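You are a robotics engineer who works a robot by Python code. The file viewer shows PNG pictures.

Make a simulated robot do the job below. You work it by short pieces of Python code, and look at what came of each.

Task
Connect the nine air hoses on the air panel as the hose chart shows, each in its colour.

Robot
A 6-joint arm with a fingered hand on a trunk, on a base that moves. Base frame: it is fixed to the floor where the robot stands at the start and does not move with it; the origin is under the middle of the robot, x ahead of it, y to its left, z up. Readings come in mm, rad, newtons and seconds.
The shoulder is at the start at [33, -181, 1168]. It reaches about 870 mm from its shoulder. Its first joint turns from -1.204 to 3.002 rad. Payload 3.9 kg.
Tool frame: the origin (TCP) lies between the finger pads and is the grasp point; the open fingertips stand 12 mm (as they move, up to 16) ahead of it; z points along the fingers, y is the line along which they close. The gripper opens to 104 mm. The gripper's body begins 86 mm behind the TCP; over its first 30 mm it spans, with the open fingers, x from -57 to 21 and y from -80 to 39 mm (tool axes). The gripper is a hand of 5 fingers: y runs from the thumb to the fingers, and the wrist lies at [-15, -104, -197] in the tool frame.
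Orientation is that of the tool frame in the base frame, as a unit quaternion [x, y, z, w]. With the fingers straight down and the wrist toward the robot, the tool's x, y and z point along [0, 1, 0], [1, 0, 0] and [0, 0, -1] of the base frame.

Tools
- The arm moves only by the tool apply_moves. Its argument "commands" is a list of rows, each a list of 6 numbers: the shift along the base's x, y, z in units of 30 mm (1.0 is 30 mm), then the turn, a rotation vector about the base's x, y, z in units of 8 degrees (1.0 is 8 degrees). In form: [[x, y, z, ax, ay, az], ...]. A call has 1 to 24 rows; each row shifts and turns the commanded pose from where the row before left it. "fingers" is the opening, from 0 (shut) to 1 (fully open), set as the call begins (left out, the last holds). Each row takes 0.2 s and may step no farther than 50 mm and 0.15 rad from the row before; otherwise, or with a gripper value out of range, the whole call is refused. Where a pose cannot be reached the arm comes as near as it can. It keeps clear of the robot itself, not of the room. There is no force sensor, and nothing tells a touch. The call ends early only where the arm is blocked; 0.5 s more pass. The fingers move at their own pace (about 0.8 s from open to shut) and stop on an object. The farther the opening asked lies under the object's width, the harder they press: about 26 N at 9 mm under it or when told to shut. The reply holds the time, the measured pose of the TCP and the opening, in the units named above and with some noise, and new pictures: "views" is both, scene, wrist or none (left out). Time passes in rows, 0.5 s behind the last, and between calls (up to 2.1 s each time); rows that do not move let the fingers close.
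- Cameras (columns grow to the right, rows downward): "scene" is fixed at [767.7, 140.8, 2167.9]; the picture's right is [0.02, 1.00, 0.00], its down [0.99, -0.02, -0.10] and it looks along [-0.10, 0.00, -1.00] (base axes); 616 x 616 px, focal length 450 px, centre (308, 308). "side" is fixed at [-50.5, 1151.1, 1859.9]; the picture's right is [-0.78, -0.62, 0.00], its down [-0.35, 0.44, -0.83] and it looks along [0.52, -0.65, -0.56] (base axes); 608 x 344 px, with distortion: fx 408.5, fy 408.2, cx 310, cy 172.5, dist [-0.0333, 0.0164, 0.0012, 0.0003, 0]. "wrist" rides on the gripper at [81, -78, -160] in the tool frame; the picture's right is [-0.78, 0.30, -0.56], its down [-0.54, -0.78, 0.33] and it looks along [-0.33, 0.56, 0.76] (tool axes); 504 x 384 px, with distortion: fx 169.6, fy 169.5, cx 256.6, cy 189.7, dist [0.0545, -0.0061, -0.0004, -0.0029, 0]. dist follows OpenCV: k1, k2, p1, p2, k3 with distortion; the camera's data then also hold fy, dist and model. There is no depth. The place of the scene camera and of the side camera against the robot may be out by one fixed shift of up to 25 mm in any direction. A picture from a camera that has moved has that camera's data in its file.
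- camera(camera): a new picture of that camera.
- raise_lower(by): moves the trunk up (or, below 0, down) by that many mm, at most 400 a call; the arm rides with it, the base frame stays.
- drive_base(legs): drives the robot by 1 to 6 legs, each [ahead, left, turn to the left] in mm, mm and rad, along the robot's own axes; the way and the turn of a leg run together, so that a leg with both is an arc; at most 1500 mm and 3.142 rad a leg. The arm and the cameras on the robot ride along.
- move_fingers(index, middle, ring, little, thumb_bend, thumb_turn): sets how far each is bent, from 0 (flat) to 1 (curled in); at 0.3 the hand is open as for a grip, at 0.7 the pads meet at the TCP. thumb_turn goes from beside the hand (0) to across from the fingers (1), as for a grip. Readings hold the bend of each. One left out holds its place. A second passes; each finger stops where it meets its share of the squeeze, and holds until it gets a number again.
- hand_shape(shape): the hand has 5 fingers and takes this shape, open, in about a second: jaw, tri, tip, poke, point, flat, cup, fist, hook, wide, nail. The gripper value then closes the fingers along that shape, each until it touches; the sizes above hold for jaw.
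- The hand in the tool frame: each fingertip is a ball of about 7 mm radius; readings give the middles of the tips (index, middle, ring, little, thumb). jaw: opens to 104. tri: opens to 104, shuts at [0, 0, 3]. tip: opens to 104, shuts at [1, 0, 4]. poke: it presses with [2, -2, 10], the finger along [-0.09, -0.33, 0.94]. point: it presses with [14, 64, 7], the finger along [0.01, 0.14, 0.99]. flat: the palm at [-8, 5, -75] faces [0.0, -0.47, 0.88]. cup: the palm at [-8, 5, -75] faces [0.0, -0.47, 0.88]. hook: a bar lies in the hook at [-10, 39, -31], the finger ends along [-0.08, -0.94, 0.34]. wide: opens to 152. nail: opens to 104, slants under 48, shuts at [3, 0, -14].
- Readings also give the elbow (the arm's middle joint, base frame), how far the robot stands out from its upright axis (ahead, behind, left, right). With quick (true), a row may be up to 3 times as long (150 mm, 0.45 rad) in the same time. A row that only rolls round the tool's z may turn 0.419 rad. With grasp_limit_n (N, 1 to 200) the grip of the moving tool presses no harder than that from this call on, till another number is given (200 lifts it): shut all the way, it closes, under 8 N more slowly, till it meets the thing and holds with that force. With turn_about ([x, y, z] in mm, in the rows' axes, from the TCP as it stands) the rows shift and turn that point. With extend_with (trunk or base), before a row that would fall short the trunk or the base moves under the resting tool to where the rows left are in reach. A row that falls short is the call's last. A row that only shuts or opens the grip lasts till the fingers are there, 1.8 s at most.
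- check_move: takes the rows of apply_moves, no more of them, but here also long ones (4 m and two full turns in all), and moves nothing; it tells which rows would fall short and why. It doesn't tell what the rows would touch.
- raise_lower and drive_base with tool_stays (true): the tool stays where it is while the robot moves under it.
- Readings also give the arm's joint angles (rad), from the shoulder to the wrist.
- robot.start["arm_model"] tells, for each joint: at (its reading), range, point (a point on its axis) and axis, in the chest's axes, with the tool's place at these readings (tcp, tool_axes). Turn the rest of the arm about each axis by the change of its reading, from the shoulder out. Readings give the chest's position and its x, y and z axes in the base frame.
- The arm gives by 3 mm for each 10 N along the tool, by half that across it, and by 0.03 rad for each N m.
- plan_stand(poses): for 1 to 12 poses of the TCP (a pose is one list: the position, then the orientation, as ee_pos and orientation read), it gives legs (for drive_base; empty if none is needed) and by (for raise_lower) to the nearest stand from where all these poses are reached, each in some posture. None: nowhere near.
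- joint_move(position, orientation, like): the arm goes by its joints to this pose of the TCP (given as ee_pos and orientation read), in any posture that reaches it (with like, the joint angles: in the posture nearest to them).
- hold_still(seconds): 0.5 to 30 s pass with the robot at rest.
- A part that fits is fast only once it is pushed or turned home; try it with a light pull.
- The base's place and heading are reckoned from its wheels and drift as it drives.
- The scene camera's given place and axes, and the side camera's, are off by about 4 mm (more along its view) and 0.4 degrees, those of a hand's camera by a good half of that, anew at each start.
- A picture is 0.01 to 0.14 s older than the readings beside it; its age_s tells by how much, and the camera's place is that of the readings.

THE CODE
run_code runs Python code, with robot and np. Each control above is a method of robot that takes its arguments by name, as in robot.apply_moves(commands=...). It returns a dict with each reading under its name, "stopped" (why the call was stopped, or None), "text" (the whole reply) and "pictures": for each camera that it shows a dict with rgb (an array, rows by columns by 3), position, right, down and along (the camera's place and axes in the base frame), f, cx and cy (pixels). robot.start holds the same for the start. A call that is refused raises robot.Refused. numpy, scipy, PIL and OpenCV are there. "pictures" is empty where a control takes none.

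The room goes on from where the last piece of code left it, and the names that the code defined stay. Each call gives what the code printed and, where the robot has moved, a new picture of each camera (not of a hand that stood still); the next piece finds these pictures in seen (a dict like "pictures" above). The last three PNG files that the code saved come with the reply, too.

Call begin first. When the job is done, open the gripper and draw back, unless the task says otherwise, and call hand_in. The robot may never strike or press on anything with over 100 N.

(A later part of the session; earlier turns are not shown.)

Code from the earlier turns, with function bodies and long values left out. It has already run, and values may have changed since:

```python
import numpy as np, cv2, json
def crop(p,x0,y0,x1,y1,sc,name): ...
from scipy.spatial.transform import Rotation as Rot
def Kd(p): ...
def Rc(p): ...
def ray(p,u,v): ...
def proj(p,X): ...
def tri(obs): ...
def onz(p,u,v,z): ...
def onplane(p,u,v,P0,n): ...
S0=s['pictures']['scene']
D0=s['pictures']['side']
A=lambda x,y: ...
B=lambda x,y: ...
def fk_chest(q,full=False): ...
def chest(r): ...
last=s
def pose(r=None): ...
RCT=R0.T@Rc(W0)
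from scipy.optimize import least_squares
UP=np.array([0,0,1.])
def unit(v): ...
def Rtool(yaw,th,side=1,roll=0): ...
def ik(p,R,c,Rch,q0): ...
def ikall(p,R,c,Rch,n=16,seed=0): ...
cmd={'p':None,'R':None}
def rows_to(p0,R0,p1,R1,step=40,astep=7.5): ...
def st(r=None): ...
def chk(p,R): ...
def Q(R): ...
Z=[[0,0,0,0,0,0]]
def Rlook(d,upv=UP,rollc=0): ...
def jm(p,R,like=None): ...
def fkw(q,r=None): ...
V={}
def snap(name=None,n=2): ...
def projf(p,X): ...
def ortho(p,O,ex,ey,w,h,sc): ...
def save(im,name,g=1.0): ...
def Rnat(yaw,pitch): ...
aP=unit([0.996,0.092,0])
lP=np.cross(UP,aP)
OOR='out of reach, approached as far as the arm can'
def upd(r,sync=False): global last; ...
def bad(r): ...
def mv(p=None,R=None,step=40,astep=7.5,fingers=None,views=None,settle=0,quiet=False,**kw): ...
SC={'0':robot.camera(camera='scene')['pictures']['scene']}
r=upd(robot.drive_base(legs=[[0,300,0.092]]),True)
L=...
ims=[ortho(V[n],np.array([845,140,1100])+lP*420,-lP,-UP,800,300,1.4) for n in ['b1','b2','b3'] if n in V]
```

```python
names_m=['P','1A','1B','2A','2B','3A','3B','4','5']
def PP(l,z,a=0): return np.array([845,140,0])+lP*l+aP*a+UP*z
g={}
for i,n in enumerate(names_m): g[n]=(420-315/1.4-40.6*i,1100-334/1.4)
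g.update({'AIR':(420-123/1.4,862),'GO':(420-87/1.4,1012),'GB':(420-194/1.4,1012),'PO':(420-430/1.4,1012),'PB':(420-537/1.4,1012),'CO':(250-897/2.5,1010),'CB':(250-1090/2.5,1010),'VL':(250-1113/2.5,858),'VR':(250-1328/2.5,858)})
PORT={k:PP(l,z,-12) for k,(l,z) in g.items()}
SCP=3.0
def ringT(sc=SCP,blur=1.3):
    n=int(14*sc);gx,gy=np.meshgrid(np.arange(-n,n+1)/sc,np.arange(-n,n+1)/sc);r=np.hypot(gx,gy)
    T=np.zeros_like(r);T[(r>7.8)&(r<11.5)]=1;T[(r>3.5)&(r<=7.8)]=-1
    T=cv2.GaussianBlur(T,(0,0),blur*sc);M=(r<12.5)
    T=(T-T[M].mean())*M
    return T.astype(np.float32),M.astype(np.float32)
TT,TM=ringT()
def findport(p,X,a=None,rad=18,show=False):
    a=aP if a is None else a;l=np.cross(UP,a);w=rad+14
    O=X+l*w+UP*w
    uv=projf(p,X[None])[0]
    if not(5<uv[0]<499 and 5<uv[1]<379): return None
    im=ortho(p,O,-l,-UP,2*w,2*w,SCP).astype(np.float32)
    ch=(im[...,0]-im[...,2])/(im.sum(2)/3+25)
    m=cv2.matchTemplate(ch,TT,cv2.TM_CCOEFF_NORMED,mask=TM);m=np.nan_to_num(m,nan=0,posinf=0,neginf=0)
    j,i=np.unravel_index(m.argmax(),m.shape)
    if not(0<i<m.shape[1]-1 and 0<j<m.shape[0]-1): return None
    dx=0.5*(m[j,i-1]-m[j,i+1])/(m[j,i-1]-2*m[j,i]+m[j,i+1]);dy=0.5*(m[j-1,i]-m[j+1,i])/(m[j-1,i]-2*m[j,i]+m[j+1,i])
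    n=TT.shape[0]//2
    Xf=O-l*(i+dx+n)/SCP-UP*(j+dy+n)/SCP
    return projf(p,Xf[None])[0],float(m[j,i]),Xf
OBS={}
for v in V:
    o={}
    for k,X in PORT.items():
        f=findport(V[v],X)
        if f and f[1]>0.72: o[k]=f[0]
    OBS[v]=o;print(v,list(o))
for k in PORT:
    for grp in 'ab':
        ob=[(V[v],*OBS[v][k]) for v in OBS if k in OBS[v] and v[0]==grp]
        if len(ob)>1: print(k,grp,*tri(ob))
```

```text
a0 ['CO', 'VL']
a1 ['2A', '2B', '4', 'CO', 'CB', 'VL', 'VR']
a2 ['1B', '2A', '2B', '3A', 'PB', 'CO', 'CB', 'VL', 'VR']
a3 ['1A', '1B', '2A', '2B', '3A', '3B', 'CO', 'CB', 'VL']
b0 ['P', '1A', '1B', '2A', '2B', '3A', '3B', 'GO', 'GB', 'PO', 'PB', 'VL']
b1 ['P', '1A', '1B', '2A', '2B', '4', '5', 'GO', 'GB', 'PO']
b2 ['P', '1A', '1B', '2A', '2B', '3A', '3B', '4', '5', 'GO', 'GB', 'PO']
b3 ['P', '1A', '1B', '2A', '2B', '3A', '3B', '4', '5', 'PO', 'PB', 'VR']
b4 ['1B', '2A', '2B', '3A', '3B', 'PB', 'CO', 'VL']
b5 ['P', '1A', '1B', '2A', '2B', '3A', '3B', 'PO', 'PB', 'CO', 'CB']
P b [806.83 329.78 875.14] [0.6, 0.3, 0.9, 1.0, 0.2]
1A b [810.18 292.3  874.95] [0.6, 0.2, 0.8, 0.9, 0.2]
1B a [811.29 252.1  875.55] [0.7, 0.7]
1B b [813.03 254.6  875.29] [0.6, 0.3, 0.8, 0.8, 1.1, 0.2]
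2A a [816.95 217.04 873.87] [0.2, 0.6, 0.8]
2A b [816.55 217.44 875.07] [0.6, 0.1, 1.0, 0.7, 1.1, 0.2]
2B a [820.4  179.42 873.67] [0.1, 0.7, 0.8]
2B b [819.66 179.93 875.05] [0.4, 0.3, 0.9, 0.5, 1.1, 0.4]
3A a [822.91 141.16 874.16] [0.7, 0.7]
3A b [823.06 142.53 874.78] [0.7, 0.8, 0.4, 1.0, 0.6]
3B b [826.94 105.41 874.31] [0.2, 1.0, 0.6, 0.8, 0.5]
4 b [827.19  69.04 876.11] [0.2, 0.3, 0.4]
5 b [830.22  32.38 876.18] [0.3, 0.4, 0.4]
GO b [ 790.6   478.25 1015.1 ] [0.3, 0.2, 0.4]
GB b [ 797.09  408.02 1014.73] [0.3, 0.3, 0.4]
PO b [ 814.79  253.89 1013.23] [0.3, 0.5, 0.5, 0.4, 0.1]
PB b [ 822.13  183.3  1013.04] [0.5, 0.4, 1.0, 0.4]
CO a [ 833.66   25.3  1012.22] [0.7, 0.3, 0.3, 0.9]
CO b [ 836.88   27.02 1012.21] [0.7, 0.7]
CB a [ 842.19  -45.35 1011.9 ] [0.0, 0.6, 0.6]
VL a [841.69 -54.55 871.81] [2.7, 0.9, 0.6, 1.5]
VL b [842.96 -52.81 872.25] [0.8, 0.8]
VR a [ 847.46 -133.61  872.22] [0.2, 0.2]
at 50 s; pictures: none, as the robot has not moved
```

```python
KEYS=list(PORT)
for k in PORT:
    ob=[(V[v],*OBS[v][k]) for v in OBS if k in OBS[v]]
    if len(ob)>1: PORT[k]=tri(ob)[0]
PORT['AIR']=PORT['P']+lP*126+UP*1
def redetect(vs=None,thr=0.66):
    for v in (vs or V):
        o={}
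        for k,X in PORT.items():
            f=findport(V[v],X,rad=10)
            if f and f[1]>thr: o[k]=f[0]
        OBS[v]=o
redetect()
for v in OBS: print(v,list(OBS[v]))
def camadj(p,mount,dv,stand):
    """apply mount error (camera frame), stand error (x,y,yaw about panel middle), view noise"""
    C=Rc(p);U,_,Vt=np.linalg.svd(C);C=U@Vt;o=np.array(p['position'],float)
    o=o+C@mount[:3];C=C@Rot.from_rotvec(mount[3:]).as_matrix()
    o=o+dv[:3];C=Rot.from_rotvec(dv[3:]).as_matrix()@C
    Rz=Rot.from_rotvec([0,0,stand[2]]).as_matrix();c0=np.array([820,140,0.])
    o=Rz@(o-c0)+c0+np.array([stand[0],stand[1],0]);C=Rz@C
    q=dict(p);q['position']=o;q['right'],q['down'],q['along']=C.T
    return q
def BA(vs,ref='b'):
    stands=sorted({v[0] for v in vs}-{ref});nk=len(KEYS)
    def un(x):
        P=x[:3*nk].reshape(-1,3);m=x[3*nk:3*nk+6];i=3*nk+6
        S={ref:np.zeros(3)}
        for t in stands: S[t]=x[i:i+3];i+=3
        return P,m,S,x[i:].reshape(-1,6)
    def f(x):
        P,m,S,D=un(x);res=[]
        for j,v in enumerate(vs):
            q=camadj(V[v],m,D[j],S[v[0]]);ks=list(OBS[v])
            if ks: res.append(((projf(q,P[[KEYS.index(k) for k in ks]])-np.array([OBS[v][k] for k in ks]))/0.15).ravel())
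            res.append(D[j]/np.array([.8,.8,.8,.002,.002,.002]))
        res.append(m/np.array([2.5,2.5,2.5,.004,.004,.004]))
        res.append((P-np.array([PORT[k] for k in KEYS])).ravel()/30)
        return np.concatenate(res)
    x0=np.r_[np.array([PORT[k] for k in KEYS]).ravel(),np.zeros(6+3*len(stands)+6*len(vs))]
    r=least_squares(f,x0,loss='soft_l1',x_scale='jac')
    return un(r.x),r
(Pb,mount,Ss,Dv),r_=BA(list(OBS))
print(np.array2string(mount,precision=4),Ss,r_.cost,len(r_.fun));print(np.array2string(Dv,precision=3))
cf=np.polyfit(Pb[:,1],Pb[:,0],1);print('yaw',np.degrees(np.arctan(-cf[0])))
for k,X in zip(KEYS,Pb): print(k,X,'a',round(X[0]-np.polyval(cf,X[1]),2),'l',round((X-Pb[4])@lP,2))
```

```text
a0 ['P', '1A', '1B', '2A', '2B', '3A', '3B', 'PO', 'CO', 'CB', 'VL']
a1 ['2A', '2B', '3A', '3B', '4', '5', 'CO', 'CB', 'VL', 'VR']
a2 ['1B', '2A', '2B', '3A', '3B', '5', 'PB', 'CO', 'CB', 'VL', 'VR']
a3 ['1A', '1B', '2A', '2B', '3A', '3B', '5', 'CO', 'CB', 'VL']
b0 ['P', '1A', '1B', '2A', '2B', '3A', '3B', '4', 'GO', 'GB', 'PO', 'PB', 'VL', 'VR']
b1 ['P', '1A', '1B', '2A', '2B', '4', '5', 'GO', 'GB', 'PO']
b2 ['P', '1A', '1B', '2A', '2B', '3A', '3B', '4', '5', 'GO', 'GB', 'PO']
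b3 ['P', '1A', '1B', '2A', '2B', '3A', '3B', '4', '5', 'PO', 'PB', 'VR']
b4 ['1B', '2A', '2B', '3A', '3B', '5', 'PB', 'CO', 'VL']
b5 ['P', '1A', '1B', '2A', '2B', '3A', '3B', 'PO', 'PB', 'CO', 'CB']
[ 1.7534  1.2117  2.6772  0.0033  0.0023 -0.0006] {'b': array([0., 0., 0.]), 'a': array([ 2.5 , -0.21, -0.  ])} 145.63068384310003 340
[[ 0.88   0.231 -0.523  0.001 -0.    -0.001]
 [-0.006 -0.395  0.073 -0.     0.     0.001]
 [-0.156  0.187  0.482  0.001  0.    -0.   ]
 [-0.515 -0.05  -0.139  0.     0.001 -0.   ]
 [-0.486  0.236  0.305 -0.    -0.    -0.001]
 [ 0.678  0.412 -0.439  0.001  0.     0.002]
 [-0.014 -0.015  0.14  -0.    -0.002  0.001]
 [-0.675  0.028  0.303 -0.    -0.    -0.001]
 [ 0.567 -0.844 -0.289 -0.001 -0.001 -0.001]
 [-0.095 -0.004  0.044 -0.002  0.     0.   ]]
yaw 5.687844183561207
P [812.25 328.89 873.98] a 0.17 l 151.93
1A [815.8  291.11 873.72] a -0.05 l 113.98
1B [819.12 253.12 873.68] a -0.51 l 75.84
2A [822.69 215.5  873.47] a -0.68 l 38.05
2B [826.06 177.59 873.38] a -1.09 l 0.0
3A [829.46 139.74 873.27] a -1.46 l -38.0
3B [833.01 102.11 873.07] a -1.66 l -75.8
4 [861.95  50.33 853.23] a 22.12 l -130.02
5 [840.07  26.48 872.74] a -2.13 l -151.76
AIR [795.24 455.25 876.14] a -4.25 l 279.31
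GO [ 798.38  481.23 1014.47] a 1.47 l 304.89
GB [ 805.03  409.63 1014.17] a 0.99 l 232.98
PO [ 819.34  252.43 1013.57] a -0.36 l 75.14
PB [ 826.23  180.86 1013.24] a -0.59 l 3.24
CO [ 840.35   23.65 1012.6 ] a -2.13 l -154.6
CB [ 846.89  -47.82 1012.22] a -2.71 l -226.37
VL [846.84 -56.42 872.69] a -3.62 l -234.93
VR [ 854.9  -136.28  872.05] a -3.52 l -315.2
at 50 s; pictures: none, as the robot has not moved
```

```python
YAW=5.26
aP=np.array([np.cos(np.radians(YAW)),np.sin(np.radians(YAW)),0]);lP=np.cross(UP,aP)
O2B=np.array([826.1,177.6,873.4])
LZ={n:(38*(4-i),0) for i,n in enumerate(names_m)}
LZ.update({'AIR':(279,0),'GO':(305,140),'GB':(233,140),'PO':(75.2,140),'PB':(3.2,140),'CO':(-154.6,140),'CB':(-226.6,140),'VL':(-235,0),'VR':(-315,0)})
PORT={k:O2B+lP*l+UP*z for k,(l,z) in LZ.items()}
HM=np.zeros((384,504),np.uint8)
cv2.fillPoly(HM,[np.array([(252,180),(275,162),(305,152),(325,157),(365,188),(425,226),(504,226),(504,384),(355,384),(348,330),(322,298),(305,265),(262,286),(232,300),(214,295),(220,262),(248,245),(262,220),(256,200)])],1)
def ringfit(p,X,a=None,hm=HM):
    a=aP if a is None else a;l=np.cross(UP,a)
    ang=np.linspace(0,2*np.pi,24);bd=projf(p,X+15*(np.cos(ang)[:,None]*l+np.sin(ang)[:,None]*UP))
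    if bd.min()<1 or bd[:,0].max()>502 or bd[:,1].max()>382: return None
    if hm[bd[:,1].round().astype(int),bd[:,0].round().astype(int)].any(): return None
    x0,y0=np.floor(bd.min(0)).astype(int)-1;x1,y1=np.ceil(bd.max(0)).astype(int)+2
    x0=max(x0,0);y0=max(y0,0);x1=min(x1,504);y1=min(y1,384)
    ss=3;gx,gy=np.meshgrid((np.arange(x0*ss,x1*ss)+.5)/ss-.5,(np.arange(y0*ss,y1*ss)+.5)/ss-.5)
    K,d=Kd(p);n=cv2.undistortPointsIter(np.stack([gx,gy],-1).reshape(-1,1,2),K,d,None,None,(3,20,1e-8))[:,0]
    r=np.c_[n,np.ones(len(n))]@Rc(p).T;o=p['position'];P=o+r*(((X-o)@a)/(r@a))[:,None]-X
    U=(P@l).reshape(gx.shape);W=P[:,2].reshape(gx.shape)
    im=p['rgb'][y0:y1,x0:x1].astype(float);Y=np.stack([im[...,0]-im[...,2],im[...,1]-im[...,2]],-1)
    dn=lambda A:cv2.resize(cv2.GaussianBlur(A,(0,0),0.75*ss),(x1-x0,y1-y0),interpolation=cv2.INTER_AREA)
    m=dn(np.hypot(U,W))<13.0
    def f(x):
        rr=np.hypot(U-x[0],W-x[1])
        Bs=[dn(1/(1+np.exp(np.clip((rr-t)/0.25,-30,30))))[m] for t in (3.3,7.4,10.6)]
        A_=np.c_[np.array(Bs).T,np.ones(m.sum())];co=np.linalg.lstsq(A_,Y[m],rcond=None)[0]
        return (A_@co-Y[m]).ravel()
    r=least_squares(f,[0,0],diff_step=None,x_scale=1,max_nfev=20)
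    sc=1-np.sum(r.fun**2)/np.sum((Y[m]-Y[m].mean(0))**2)
    Xf=X+l*r.x[0]+UP*r.x[1]
    return projf(p,Xf[None])[0],sc,Xf
VC={v:camadj(V[v],mount,Dv[j],Ss[v[0]]) for j,v in enumerate(OBS)}
for v in VC:
    o={};txt=[]
    for k,X in PORT.items():
        f=ringfit(VC[v],X)
        if f:
            txt.append(f'{k}:{f[1]:.2f}({(f[2]-X)@lP:.1f},{(f[2]-X)[2]:.1f})')
            if f[1]>0.75: o[k]=f[0]
    OBS[v]=o;print(v,' '.join(txt))
(Pb,mount,Ss,Dv),r_=BA(list(OBS))
print(np.array2string(mount,precision=4),Ss,r_.cost,len(r_.fun))
for k,X in zip(KEYS,Pb): print(k,X,'a',round((X-Pb[4])@aP,2),'l',round((X-Pb[4])@lP,2))
```

```text
a0 P:0.85(-0.8,1.1) 1A:0.88(-0.4,0.2) 1B:0.89(-1.6,0.1) 2A:0.89(-0.1,0.4) 2B:0.90(-0.1,-0.5) 3A:0.88(0.8,-1.7) 3B:0.89(1.6,0.3) 4:0.91(1.0,1.0) 5:0.84(-1.1,-1.9) AIR:0.93(1.5,1.1) GO:0.91(-1.5,1.0) GB:0.90(-0.9,0.9) PO:0.95(-0.1,0.3) PB:0.96(-1.3,0.5) CO:0.97(-0.4,-0.2) CB:0.97(0.4,-1.2) VL:0.87(-1.7,-0.4)
a1 2A:0.94(-0.0,0.1) 2B:0.95(0.0,-0.0) 3A:0.95(0.0,-0.1) 3B:0.97(0.2,-0.5) 4:0.97(0.3,-0.4) 5:0.97(0.3,-0.6) CO:0.96(0.0,-0.8) CB:0.97(0.2,-1.1) VL:0.97(0.5,-1.3) VR:0.94(0.2,-1.8)
a2 2A:0.93(-0.0,0.2) 2B:0.95(0.0,-0.0) 3A:0.95(0.1,-0.2) 3B:0.96(0.2,-0.3) 4:0.97(0.2,-0.4) 5:0.97(0.2,-0.6) CO:0.96(0.1,-0.8) CB:0.96(0.2,-1.2) VL:0.97(0.3,-1.1)
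a3 1A:0.92(-0.2,0.4) 1B:0.93(-0.2,0.3) 2A:0.93(-0.0,0.1) 2B:0.95(0.1,-0.0) 3A:0.97(0.1,-0.2) 3B:0.97(0.2,-0.3) 4:0.97(0.2,-0.4) 5:0.96(0.1,-0.5) CO:0.96(0.0,-0.8) CB:0.97(0.3,-1.1)
b0 P:0.98(0.0,0.8) 1A:0.98(-0.0,0.5) 1B:0.96(-0.3,0.2) 2A:0.97(0.1,0.1) 2B:0.96(-0.3,-0.0) 3A:0.95(-0.6,-0.3) 3B:0.97(0.2,-0.3) AIR:0.91(0.7,1.0) GO:0.96(-0.3,1.1) GB:0.97(-0.1,0.8) PO:0.98(-0.3,0.3)
b1 P:0.97(-0.1,0.7) 1A:0.98(0.0,0.5) 1B:0.96(-0.2,0.0) 2A:0.96(0.2,0.4) 4:0.96(0.2,-0.5) AIR:0.93(0.9,1.0) GO:0.93(-0.2,1.2) GB:0.95(-0.1,0.8)
b2 P:0.95(-0.1,0.5) 1A:0.96(0.0,0.5) 1B:0.97(-0.2,0.3) 2A:0.96(-0.0,0.1) 3A:0.96(0.0,-0.1) 3B:0.96(0.2,-0.2) 4:0.97(0.3,-0.4) 5:0.96(0.3,-0.6) AIR:0.93(0.9,0.9) GO:0.97(-0.3,1.2) GB:0.97(-0.3,0.9) PO:0.98(-0.0,0.3)
b3 P:0.91(-0.1,0.7) 1A:0.92(-0.1,0.5) 1B:0.94(-0.0,0.3) 2A:0.95(0.0,0.1) 2B:0.97(0.1,-0.1) 3A:0.96(-0.0,-0.3) 3B:0.97(0.2,-0.3) 4:0.97(0.1,-0.6) 5:0.95(0.1,-0.6) PO:0.91(-0.1,0.2) PB:0.95(0.0,-0.1)
b4 2A:0.93(0.0,0.2) 2B:0.95(0.1,-0.0) 3A:0.95(0.1,-0.3) 3B:0.95(0.2,-0.5) 4:0.95(0.3,-0.5) 5:0.97(0.4,-0.6) PB:0.91(-0.1,0.0) CO:0.97(0.0,-0.7) VL:0.93(-0.1,-1.3)
b5 P:0.95(-0.1,0.6) 1A:0.96(-0.1,0.5) 1B:0.96(-0.1,0.3) 2A:0.97(0.0,0.2) 2B:0.98(0.0,-0.0) 3A:0.97(0.1,0.0) AIR:0.91(0.7,1.0) PO:0.95(0.0,0.2) PB:0.97(0.1,-0.1)
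[ 2.382   1.1202  3.3971  0.0027  0.0023 -0.0002] {'b': array([0., 0., 0.]), 'a': array([ 1.81, -0.06, -0.  ])} 29.55753425833922 332
P [812.65 328.23 874.36] a 0.27 l 151.83
1A [816.25 290.5  874.04] a 0.41 l 113.92
1B [819.5  252.52 873.97] a 0.16 l 75.81
2A [823.01 214.9  873.8 ] a 0.21 l 38.03
2B [826.29 177.02 873.7 ] a 0.0 l 0.0
3A [829.69 139.24 873.55] a -0.08 l -37.93
3B [833.27 101.67 873.29] a 0.05 l -75.67
4 [836.68  63.83 873.23] a -0.04 l -113.66
5 [840.2   26.01 872.99] a 0.01 l -151.65
AIR [800.33 454.8  875.25] a -0.39 l 279.0
GO [ 799.88  481.07 1014.47] a 1.57 l 305.2
GB [ 806.02  409.06 1014.27] a 1.09 l 232.93
PO [ 819.62  251.69 1013.82] a 0.2 l 74.97
PB [ 826.62  180.2  1013.48] a 0.62 l 3.14
CO [ 840.56   23.25 1012.83] a 0.11 l -154.42
CB [ 846.88  -48.27 1012.51] a -0.15 l -226.22
VL [847.45 -56.75 872.54] a -0.36 l -234.73
VR [ 854.33 -136.47  871.98] a -0.81 l -314.74
at 50 s; pictures: none, as the robot has not moved
```

```python
LZ.update({'AIR':(279.4,0),'GO':(306,140),'GB':(234,140),'PO':(76,140),'PB':(4,140),'CO':(-154,140),'CB':(-226,140),'VL':(-235,0),'VR':(-315,0)})
PORT={k:O2B+lP*l+UP*z for k,(l,z) in LZ.items()}
VC={v:camadj(V[v],mount,Dv[j],Ss[v[0]]) for j,v in enumerate(OBS)}
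gm=[]
for v in V:
    p_,R_=pose(V[v]['rd']);gm.append(np.r_[R_.T@(V[v]['position']-p_),Rot.from_matrix(R_.T@Rc(V[v])@RCT.T).as_rotvec()*1000])
print(np.mean(gm,0),np.std(gm,0))
def topv(p,cx,cy,z,w=100,h=100,sc=4):
    return ortho(p,np.array([cx+h/2,cy+w/2,z]),np.array([0,-1.,0]),np.array([-1.,0,0]),w,h,sc)
ims=[topv(VC[v],710,-45,812,80,110,5) for v in ('a1','a2','a3','b3','b4','b5')]
save(np.vstack([np.hstack(ims[:3]),np.hstack(ims[3:])]),'a.png',1.6)
for v in ('a1','a2','a3','b3','b4','b5'): print(v,VC[v]['position'])
```

```text
[  81.78  -77.39 -160.09    1.98   -0.01    0.61] [0.8  0.55 0.48 1.47 1.28 0.91]
a1 [ 533.6  -163.09 1025.31]
a2 [ 592.5   -52.25 1037.05]
a3 [ 561.42  -14.16 1025.72]
b3 [ 581.65  128.33 1025.29]
b4 [ 591.72   31.14 1081.51]
b5 [554.62 175.65 985.76]
at 50 s; pictures: a.png
```

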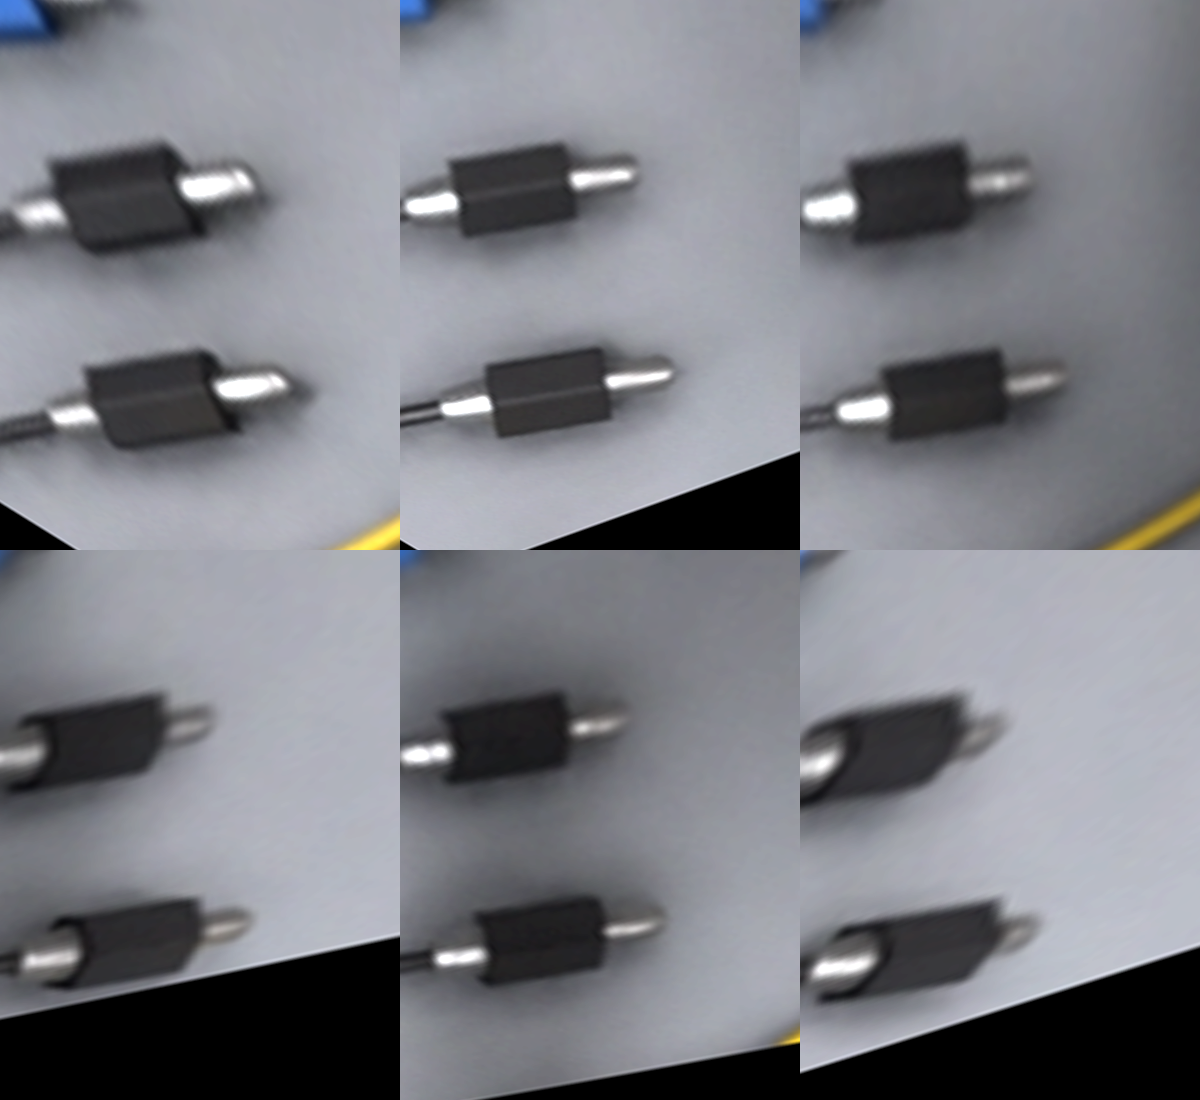

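```python
from scipy.special import erf
DIM=dict(Lb=23.,Rb=7.5,Ln=14.,Rn=3.,Lf=10.,Rf0=4.8,Rf1=3.2)
def plugparts(C,a,roll=0,up=UP,D=None):
    D=D or DIM;a=unit(a);u=unit(up-a*(up@a));s_=np.cross(u,a)
    def ring(t,r,n,ph=0):
        an=ph+np.arange(n)*2*np.pi/n;return C+a*t+r*(np.cos(an)[:,None]*s_+np.sin(an)[:,None]*u)
    h=D['Lb']/2;F=ring(h,D['Rb'],6,roll);Bk=ring(-h,D['Rb'],6,roll)
    nose=np.vstack([ring(h,D['Rn'],12),ring(h+D['Ln']-2,D['Rn'],12),ring(h+D['Ln'],D['Rn']*0.5,12)])
    fer=np.vstack([ring(-h,D['Rf0'],12),ring(-h-D['Lf'],D['Rf1'],12)])
    return F,Bk,nose,fer
def hull(uv):
    i=cv2.convexHull(uv.astype(np.float32),returnPoints=False)[:,0];return uv[i]
def sdpoly(P,G):
    e=np.roll(P,-1,0)-P;L=np.linalg.norm(e,axis=1);k=L>1e-6;P=P[k];e=e[k]/L[k,None]
    n=np.c_[e[:,1],-e[:,0]]
    if ((P.mean(0)-P[0])@n[0])>0:n=-n
    return (G@n.T-(P*n).sum(1)).max(1)
def cov(P,G,sig=0.8): return 0.5*(1-erf(sdpoly(P,G)/(sig*1.414)))
def chroma(rgb,col):
    f=rgb.astype(float);R,G,B=f[...,0],f[...,1],f[...,2]
    if col=='y': return (R+G)/2-B
    if col=='r': return R-(G+B)/2
    if col=='b': return B-R
    return -(R+G+B)/3
def bodyres(p,C,a,roll,G,Y,W,D=None,up=UP):
    F,Bk,nose,fer=plugparts(C,a,roll,up,D);o=p['position'];a=unit(a)
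    uF,uB=projf(p,F),projf(p,Bk);al=cov(hull(np.vstack([uF,uB])),G)
    t=(o-C)@a;h=(D or DIM)['Lb']/2
    cn=cov(hull(projf(p,nose)),G);cf=cov(hull(projf(p,fer)),G)
    if t>h: al=al*(1-cn)
    else: cn=cn*(1-al)
    if t<-h: al=al*(1-cf)
    else: cf=cf*(1-al)
    fs=[]
    for i in range(6):
        j=(i+1)%6;m=(F[i]+F[j]+Bk[i]+Bk[j])/4;n=unit(m-C)
        if n@unit(o-m)>0.12: fs.append(cov(hull(np.array([uF[i],uF[j],uB[j],uB[i]])),G))
    if t>h+15: fs.append(cov(hull(uF),G))
    if t<-h-15: fs.append(cov(hull(uB),G))
    fs=np.array(fs).T+1e-3;fs=fs/fs.sum(1,keepdims=True)
    bg=np.clip(1-al-cn-cf,0,1);g=(G-G.mean(0))/20
    A_=np.c_[al,al[:,None]*fs,cn,cf,bg,bg[:,None]*g]*W[:,None]
    lam=np.zeros(A_.shape[1]);lam[1:1+fs.shape[1]]=0.5;lam+=1e-3
    co=np.linalg.solve(A_.T@A_+np.diag(lam),A_.T@(Y*W[:,None]))
    return (A_@co-Y*W[:,None]).ravel()
def patch(p,C,a,col,marg=3.5,hm=None):
    F,Bk,nose,fer=plugparts(C,a);P=hull(projf(p,np.vstack([F,Bk])))
    x0,y0=np.floor(P.min(0)-marg-1).astype(int);x1,y1=np.ceil(P.max(0)+marg+2).astype(int)
    gx,gy=np.meshgrid(np.arange(max(x0,0),min(x1,p['rgb'].shape[1])),np.arange(max(y0,0),min(y1,p['rgb'].shape[0])));G=np.c_[gx.ravel(),gy.ravel()]
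    k=sdpoly(P,G.astype(float))<marg
    if hm is not None: k&=hm[G[:,1],G[:,0]]==0
    G=G[k];Y=chroma(p['rgb'][G[:,1],G[:,0]],col)[:,None]
    return G.astype(float),Y,np.ones(len(G))
def dirv(yaw,pitch=0):
    y,p_=np.radians(yaw),np.radians(pitch);return np.array([np.cos(y)*np.cos(p_),np.sin(y)*np.cos(p_),np.sin(p_)])
def overlay(p,C,a,roll=0,half=32,sc=10,g=1.5,up=UP,extra=None,ctr=None):
    u,v=(projf(p,np.array(C)[None])[0] if ctr is None else np.array(ctr)).round().astype(int);x0,y0=u-half,v-half
    im=cv2.copyMakeBorder(p['rgb'],200,200,200,200,cv2.BORDER_CONSTANT)[y0+200:y0+200+2*half,x0+200:x0+200+2*half]
    im=np.clip(cv2.resize(im,None,fx=sc,fy=sc,interpolation=cv2.INTER_CUBIC)*float(g),0,255).astype(np.uint8)
    T=lambda uv:((uv-[x0,y0]+.5)*sc-.5).round().astype(np.int32)
    if a is not None:
        F,Bk,nose,fer=plugparts(C,a,roll,up)
        for P in (np.vstack([F,Bk]),nose,fer): cv2.polylines(im,[T(hull(projf(p,P)))],True,(0,255,0),1,cv2.LINE_AA)
    for P in (extra or []): cv2.polylines(im,[T(projf(p,P))],True,(255,0,255),1,cv2.LINE_AA)
    return im
vs=['a1','a2','a3','b4']
for nm,C0,yw,col in (('yel2',[644,-42,808],125,'y'),('bluP1',[787,-7,808],-88,'b'),('bluP2',[828,-5,808],-88,'b')):
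    vv=[v for v in ['a1','a2','a3','b3','b4','b5'] if (lambda uv:12<uv[0]<490 and 12<uv[1]<372 and not HM[int(uv[1]),int(uv[0])])(projf(VC[v],np.array([C0]))[0])]
    x=np.r_[C0,yw,0,0,23,7.5]
    for it in range(3):
        pt=[patch(VC[v],x[:3],dirv(x[3],x[4]),col,4,HM) for v in vv]
        def f(x):
            D=dict(DIM,Lb=x[6],Rb=x[7])
            return np.concatenate([bodyres(VC[v],x[:3],dirv(x[3],x[4]),np.radians(x[5]),*q,D=D) for v,q in zip(vv,pt)])
        r_=least_squares(lambda d:f(x+d),np.zeros(8),diff_step=None,loss='soft_l1',f_scale=8,max_nfev=30);x=x+r_.x
    print(nm,vv,x,np.std(r_.fun))
    if nm=='yel2': ims=[overlay(VC[v],x[:3],dirv(x[3],x[4]),np.radians(x[5]),half=36,sc=8) for v in vv]
save(np.hstack(ims[:3]),'a.png')
```

```text
yel2 ['a3'] [633.19 -33.13 814.57 121.    -0.1   -1.16  22.96   7.51] 5.038224722487776
bluP1 ['a1', 'a2', 'a3', 'b4', 'b5'] [784.53  -0.67 818.17 -78.68 -12.75  -9.83  37.52   8.6 ] 17.235551550280658
code24:42: RuntimeWarning: Mean of empty slice.
  bg=np.clip(1-al-cn-cf,0,1);g=(G-G.mean(0))/20
numpy/_core/_methods.py:136: RuntimeWarning: invalid value encountered in divide
  ret = um.true_divide(
code24:17: RuntimeWarning: Mean of empty slice.
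  if ((P.mean(0)-P[0])@n[0])>0:n=-n
Traceback (most recent call last):
  File "code24", line 75, in f
    return np.concatenate([bodyres(VC[v],x[:3],dirv(x[3],x[4]),np.radians(x[5]),*q,D=D) for v,q in zip(vv,pt)])
                           ~~~~~~~^^^^^^^^^^^^^^^^^^^^^^^^^^^^^^^^^^^^^^^^^^^^^^^^^^^^^
  File "code24", line 30, in bodyres
    cn=cov(hull(projf(p,nose)),G);cf=cov(hull(projf(p,fer)),G)
  File "code24", line 19, in cov
    def cov(P,G,sig=0.8): return 0.5*(1-erf(sdpoly(P,G)/(sig*1.414)))
                                            ~~~~~~^^^^^
  File "code24", line 17, in sdpoly
    if ((P.mean(0)-P[0])@n[0])>0:n=-n
                   ~^^^
IndexError: index 0 is out of bounds for axis 0 with size 0
at 50 s; pictures: none, as the robot has not moved
```

```python
from scipy import ndimage as ndi
THR={'y':45,'r':35,'b':40}
def blob(p,C,col,z=808,rad=22,hm=HM):
    """centre and yaw of the plug body nearest to C, from a flattened top view"""
    sc=2;w=2*(rad+20);im=topv(p,C[0],C[1],z,w,w,sc);ch=chroma(im,col)
    if col=='k':
        lum=-ch;bgl=np.percentile(lum[lum>3],70);m=(lum<0.5*bgl)&(lum>3)&(np.ptp(im.astype(int),axis=2)<14)
    else: m=ch>max(0.5*np.percentile(ch,99),15)
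    m=cv2.morphologyEx(m.astype(np.uint8),cv2.MORPH_OPEN,cv2.getStructuringElement(cv2.MORPH_ELLIPSE,(19,19)))
    lab,n=ndi.label(m);best=None
    for i in range(1,n+1):
        jj,ii=np.nonzero(lab==i)
        if not 150<len(ii)/sc/sc<1100: continue
        X=np.array([C[0]+w/2-jj.mean()/sc,C[1]+w/2-ii.mean()/sc,z]);d=np.linalg.norm(X[:2]-C[:2])
        uv=projf(p,X[None])[0].round().astype(int)
        if hm is not None and hm[min(max(uv[1],0),383),min(max(uv[0],0),503)]: continue
        if d<rad and(best is None or d<best[0]): best=(d,X)
    return None if best is None else best[1]
for nm,C0,yw,col in (('yel2',[638,-40,808],122,'y'),('bluP1',[780,-4,808],-88,'b'),('bluP2',[822,-2,808],-88,'b'),('blk1',[693,-42,808],-82,'k'),('blk2',[735,-35,808],-82,'k')):
    bl={v:blob(VC[v],np.array(C0,float),col) for v in ['a1','a2','a3','b3','b4','b5']};vv=[v for v in bl if bl[v] is not None]
    if len(vv)<2: print(nm,vv);continue
    X,e=tri([(VC[v],*projf(VC[v],bl[v][None])[0]) for v in vv]);print(nm,vv,X,e)
    x0=np.r_[X,yw,0,0,23,7.5];x=x0.copy();sg=np.array([3,3,3,10,5,10,3,1.5])
    for it in range(2):
        pt=[patch(VC[v],x[:3],dirv(x[3],x[4]),col,3.5,HM) for v in vv]
        def f(d):
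            x=x0+d*sg;D=dict(DIM,Lb=x[6],Rb=x[7])
            return np.concatenate([bodyres(VC[v],x[:3],dirv(x[3],x[4]),np.radians(x[5]),*q,D=D)/5 for v,q in zip(vv,pt)]+[d])
        r_=least_squares(f,(x-x0)/sg,bounds=(-3,3),loss='soft_l1',max_nfev=25);x=x0+r_.x*sg
    print('   ',x,np.std(r_.fun))
    if nm=='bluP1': ims=[overlay(VC[v],x[:3],dirv(x[3],x[4]),np.radians(x[5]),half=24,sc=10) for v in vv]
save(np.hstack(ims[:3]),'a.png')
```

```text
yel2 ['a3']
bluP1 ['a1', 'a2', 'a3', 'b4', 'b5'] [771.52   3.57 809.72] [0.2, 0.1, 0.1, 0.2, 0.3]
    [774.22   3.78 805.49 -86.36  -1.28  -6.35  23.51   7.57] 0.9831211447576539
bluP2 ['a1', 'a2', 'a3', 'b4'] [813.52   6.   809.21] [0.1, 0.1, 0.1, 0.0]
    [816.19   6.06 805.65 -86.75  -0.41  -8.42  23.39   7.51] 0.9159482405352607
blk1 ['a1', 'a2', 'a3', 'b3', 'b4', 'b5'] [687.83 -34.7  808.92] [1.0, 0.3, 0.4, 0.6, 0.6, 0.4]
    [689.52 -33.91 805.03 -79.37  -2.02  -0.46  24.15   7.87] 2.991321407452938
blk2 ['a1', 'a2', 'a3', 'b3', 'b4', 'b5'] [728.57 -27.71 808.53] [0.9, 0.4, 0.4, 0.3, 0.6, 0.3]
    [730.71 -26.92 805.23 -79.77  -1.45 -12.32  24.27   7.44] 2.9377865033199266
at 50 s; pictures: a.png
```

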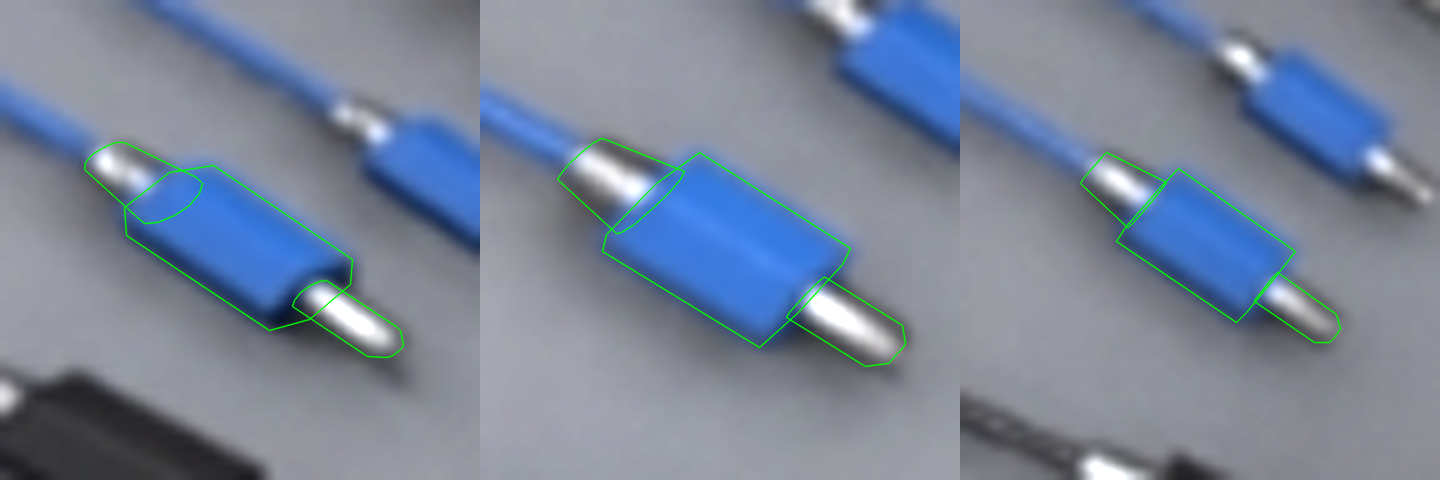

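```python
Dn=robot.camera(camera='side')['pictures']['side'];Sn=robot.camera(camera='scene')['pictures']['scene']
# calibrate the fixed cameras on ports / plugs known from the hand camera
pairsS={'blk1':((475,380),[689.5,-33.9,806]),'blk2':((483,425),[730.7,-26.9,806]),'bluP1':((515,471),[774.2,3.8,806]),'bluP2':((518,516),[816.2,6.1,806])}
for k,(a,X) in pairsS.items(): print(k,onz(S0,*A(*a),806)-X)
for k,b in {'GO':(190,778),'GB':(253,728),'PO':(380,632),'PB':(432,592),'CO':(533,514),'CB':(576,483),'AIR':(231,902),'P':(331,820),'5':(532,650)}.items():
    print(k,projf(D0,PORT[k][None])[0]-np.array(B(*b)))
for a in [(40,155),(1268,25),(1375,668),(79,814)]:
    X=onz(S0,*A(*a),800);print(X,(X-O2B)@aP,(X-O2B)@lP)
im=cv2.resize(np.clip(D0['rgb']*2.0,0,255).astype(np.uint8),None,fx=2.5,fy=2.5,interpolation=cv2.INTER_CUBIC)
for xx,cl in ((150,(0,255,0)),(200,(255,255,0)),(250,(255,0,0))):
    for yy in (-130,130):
        P=projf(D0,np.array([[xx,yy,z] for z in range(300,1001,100)]))*2.5
        for q in P: cv2.circle(im,tuple(q.round().astype(int)),3,cl,-1)
save(im,'a.png')
im=cv2.resize(np.clip(S0['rgb'][:300,150:400]*2.0,0,255).astype(np.uint8),None,fx=4,fy=4,interpolation=cv2.INTER_CUBIC)
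for xx,cl in ((150,(0,255,0)),(200,(255,255,0)),(250,(255,0,0))):
    for yy in (-130,130):
        P=(projf(S0,np.array([[xx,yy,z] for z in range(300,1001,100)]))-[150,0])*4
        for q in P: cv2.circle(im,tuple(q.round().astype(int)),3,cl,-1)
save(im,'b.png')
```

```text
blk1 [17.35 -5.24  0.  ]
blk2 [18.64 -4.97  0.  ]
bluP1 [18.75 -5.93  0.  ]
bluP2 [18.64 -5.79  0.  ]
GO [-1.63  3.76]
GB [-1.43  3.82]
PO [-1.74  3.43]
PB [-1.87  3.43]
CO [-1.63  3.13]
CB [-1.8   2.74]
AIR [-1.58  3.19]
P [-1.42  2.03]
5 [-1.72  1.43]
[ 481.81 -457.66  800.  ] -401.0746516891872 -601.0221121042216
[376.49 733.12 800.  ] -396.789622145859 594.3979187156003
[990.57 795.71 800.  ] 220.44226178181424 600.4288920589089
[1099.24 -407.27  800.  ] 218.36682783647538 -607.446816610101
at 50 s; pictures: a.png, b.png
```

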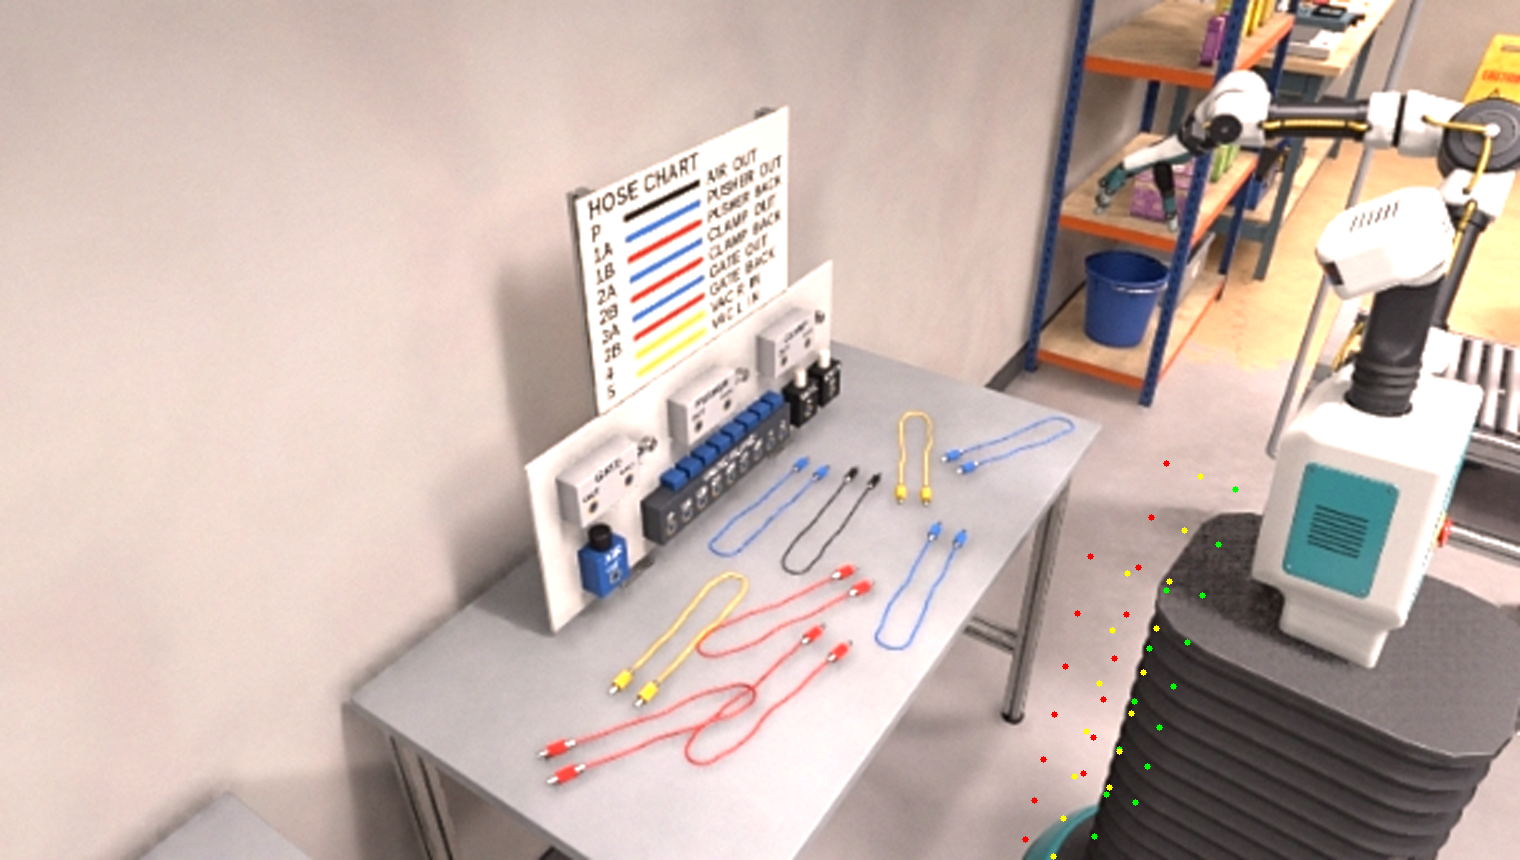

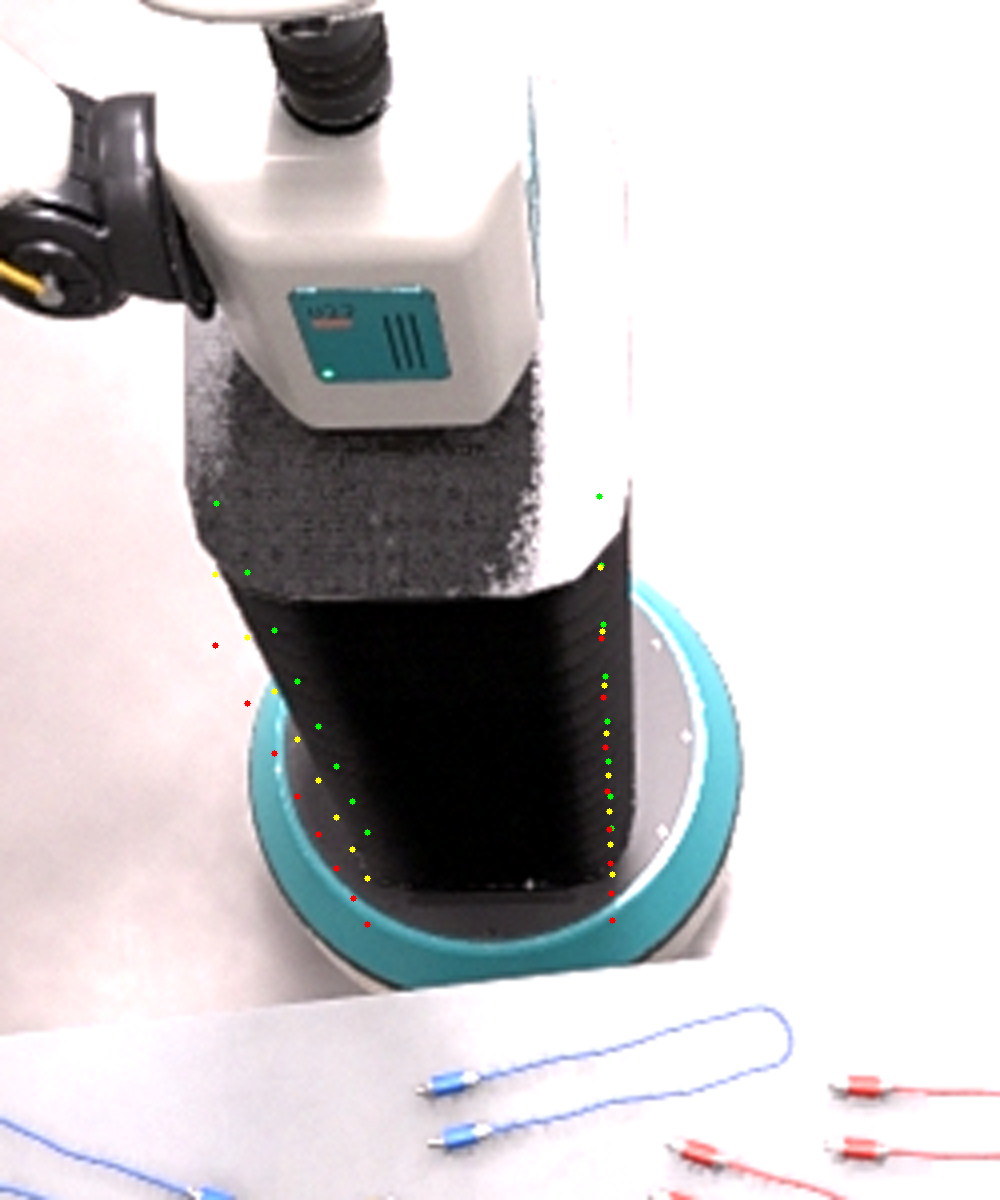

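```python
mv([620,60,1050],Rnat(5,35),fingers=0.125)
print(chk([560,60,1500],Rnat(5,80)).split('\n')[0])
r=mv([560,60,1400],Rnat(5,70));st()
print(chk([600,90,1720],Rnat(5,100)).split('\n')[0])
```

```text
pose off by [1.  4.5 1.4] 0.1 deg
every row is in reach
  pose off by [0.6 4.7 3.8] 0.5 deg
t 54.4 pos [560.6, 64.7, 1403.8] w 12.0 q [0.819, 0.295, 0.0, 2.236, 0.147, -1.152, 0.194] base [-11.4, 296.4, 0.093] trunk [-372.0, 85.0]
every row is in reach
at 54 s; pictures: scene, wrist, side
```

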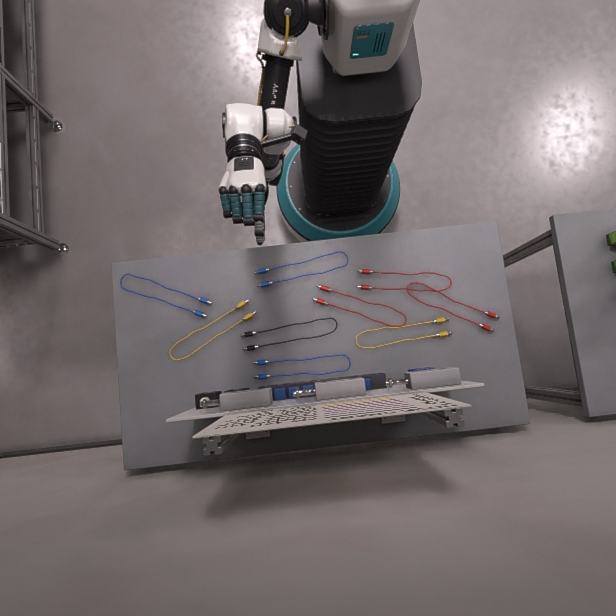

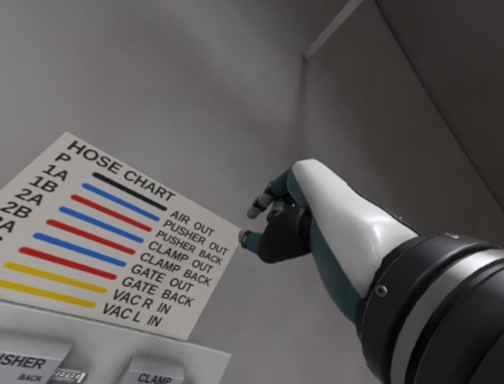

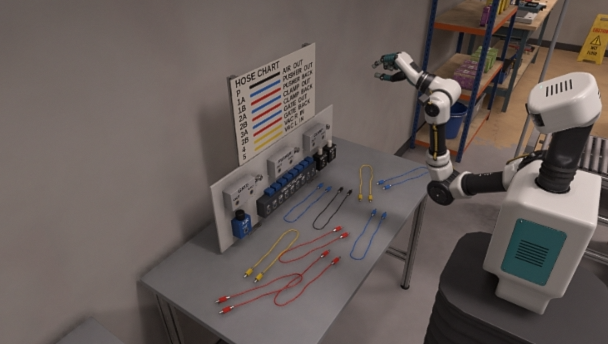

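```python
cmd['p']=cmd['p']+np.array([0.7,4.2,1.5])
r=mv([660,110,1740],Rnat(5,80),settle=3);st()
Sh=robot.camera(camera='scene')['pictures']['scene'];p_,R_=pose();print(last['fingertips'],R_.T@(Sh['position']-p_))
def grid(im,x0,y0,sc,dx=1,dy=1,stp=20):
    im=im.copy()
    for i in range(0,im.shape[1],int(stp*sc)):
        cv2.line(im,(i,0),(i,im.shape[0]),(0,255,0),1);cv2.putText(im,str(int(x0+dx*i/sc)),(i+2,12),0,0.4,(255,255,0),1)
    for j in range(0,im.shape[0],int(stp*sc)):
        cv2.line(im,(0,j),(im.shape[1],j),(0,255,0),1);cv2.putText(im,str(int(y0+dy*j/sc)),(2,j+12),0,0.4,(255,255,0),1)
    return im
im=ortho(Sh,p_+R_@[-100,10,-240],R_[:,0],R_[:,2],260,300,4)
save(grid(im,-100,-240,4),'a.png',1.2)
save(ortho(V['a0'],PORT['2B']+lP*260+UP*560+aP*50,-lP,-UP,520,340,2),'b.png',1.3)
```

```text
t 57.1 pos [657.9, 110.4, 1740.7] w 12.0 q [1.88, 0.023, 0.0, 1.007, 0.028, -0.827, -0.019] base [-11.4, 296.4, 0.093] trunk [-372.0, 85.0]
[[0.6, 12.7, 3.5], [-8.1, -3.8, -47.3], [-25.0, -7.2, -55.2], [-37.0, -7.9, -62.9], [0.6, -14.8, 3.3]] [ 20.34 440.35  33.97]
at 57 s; pictures: scene, wrist, side, a.png, b.png
```

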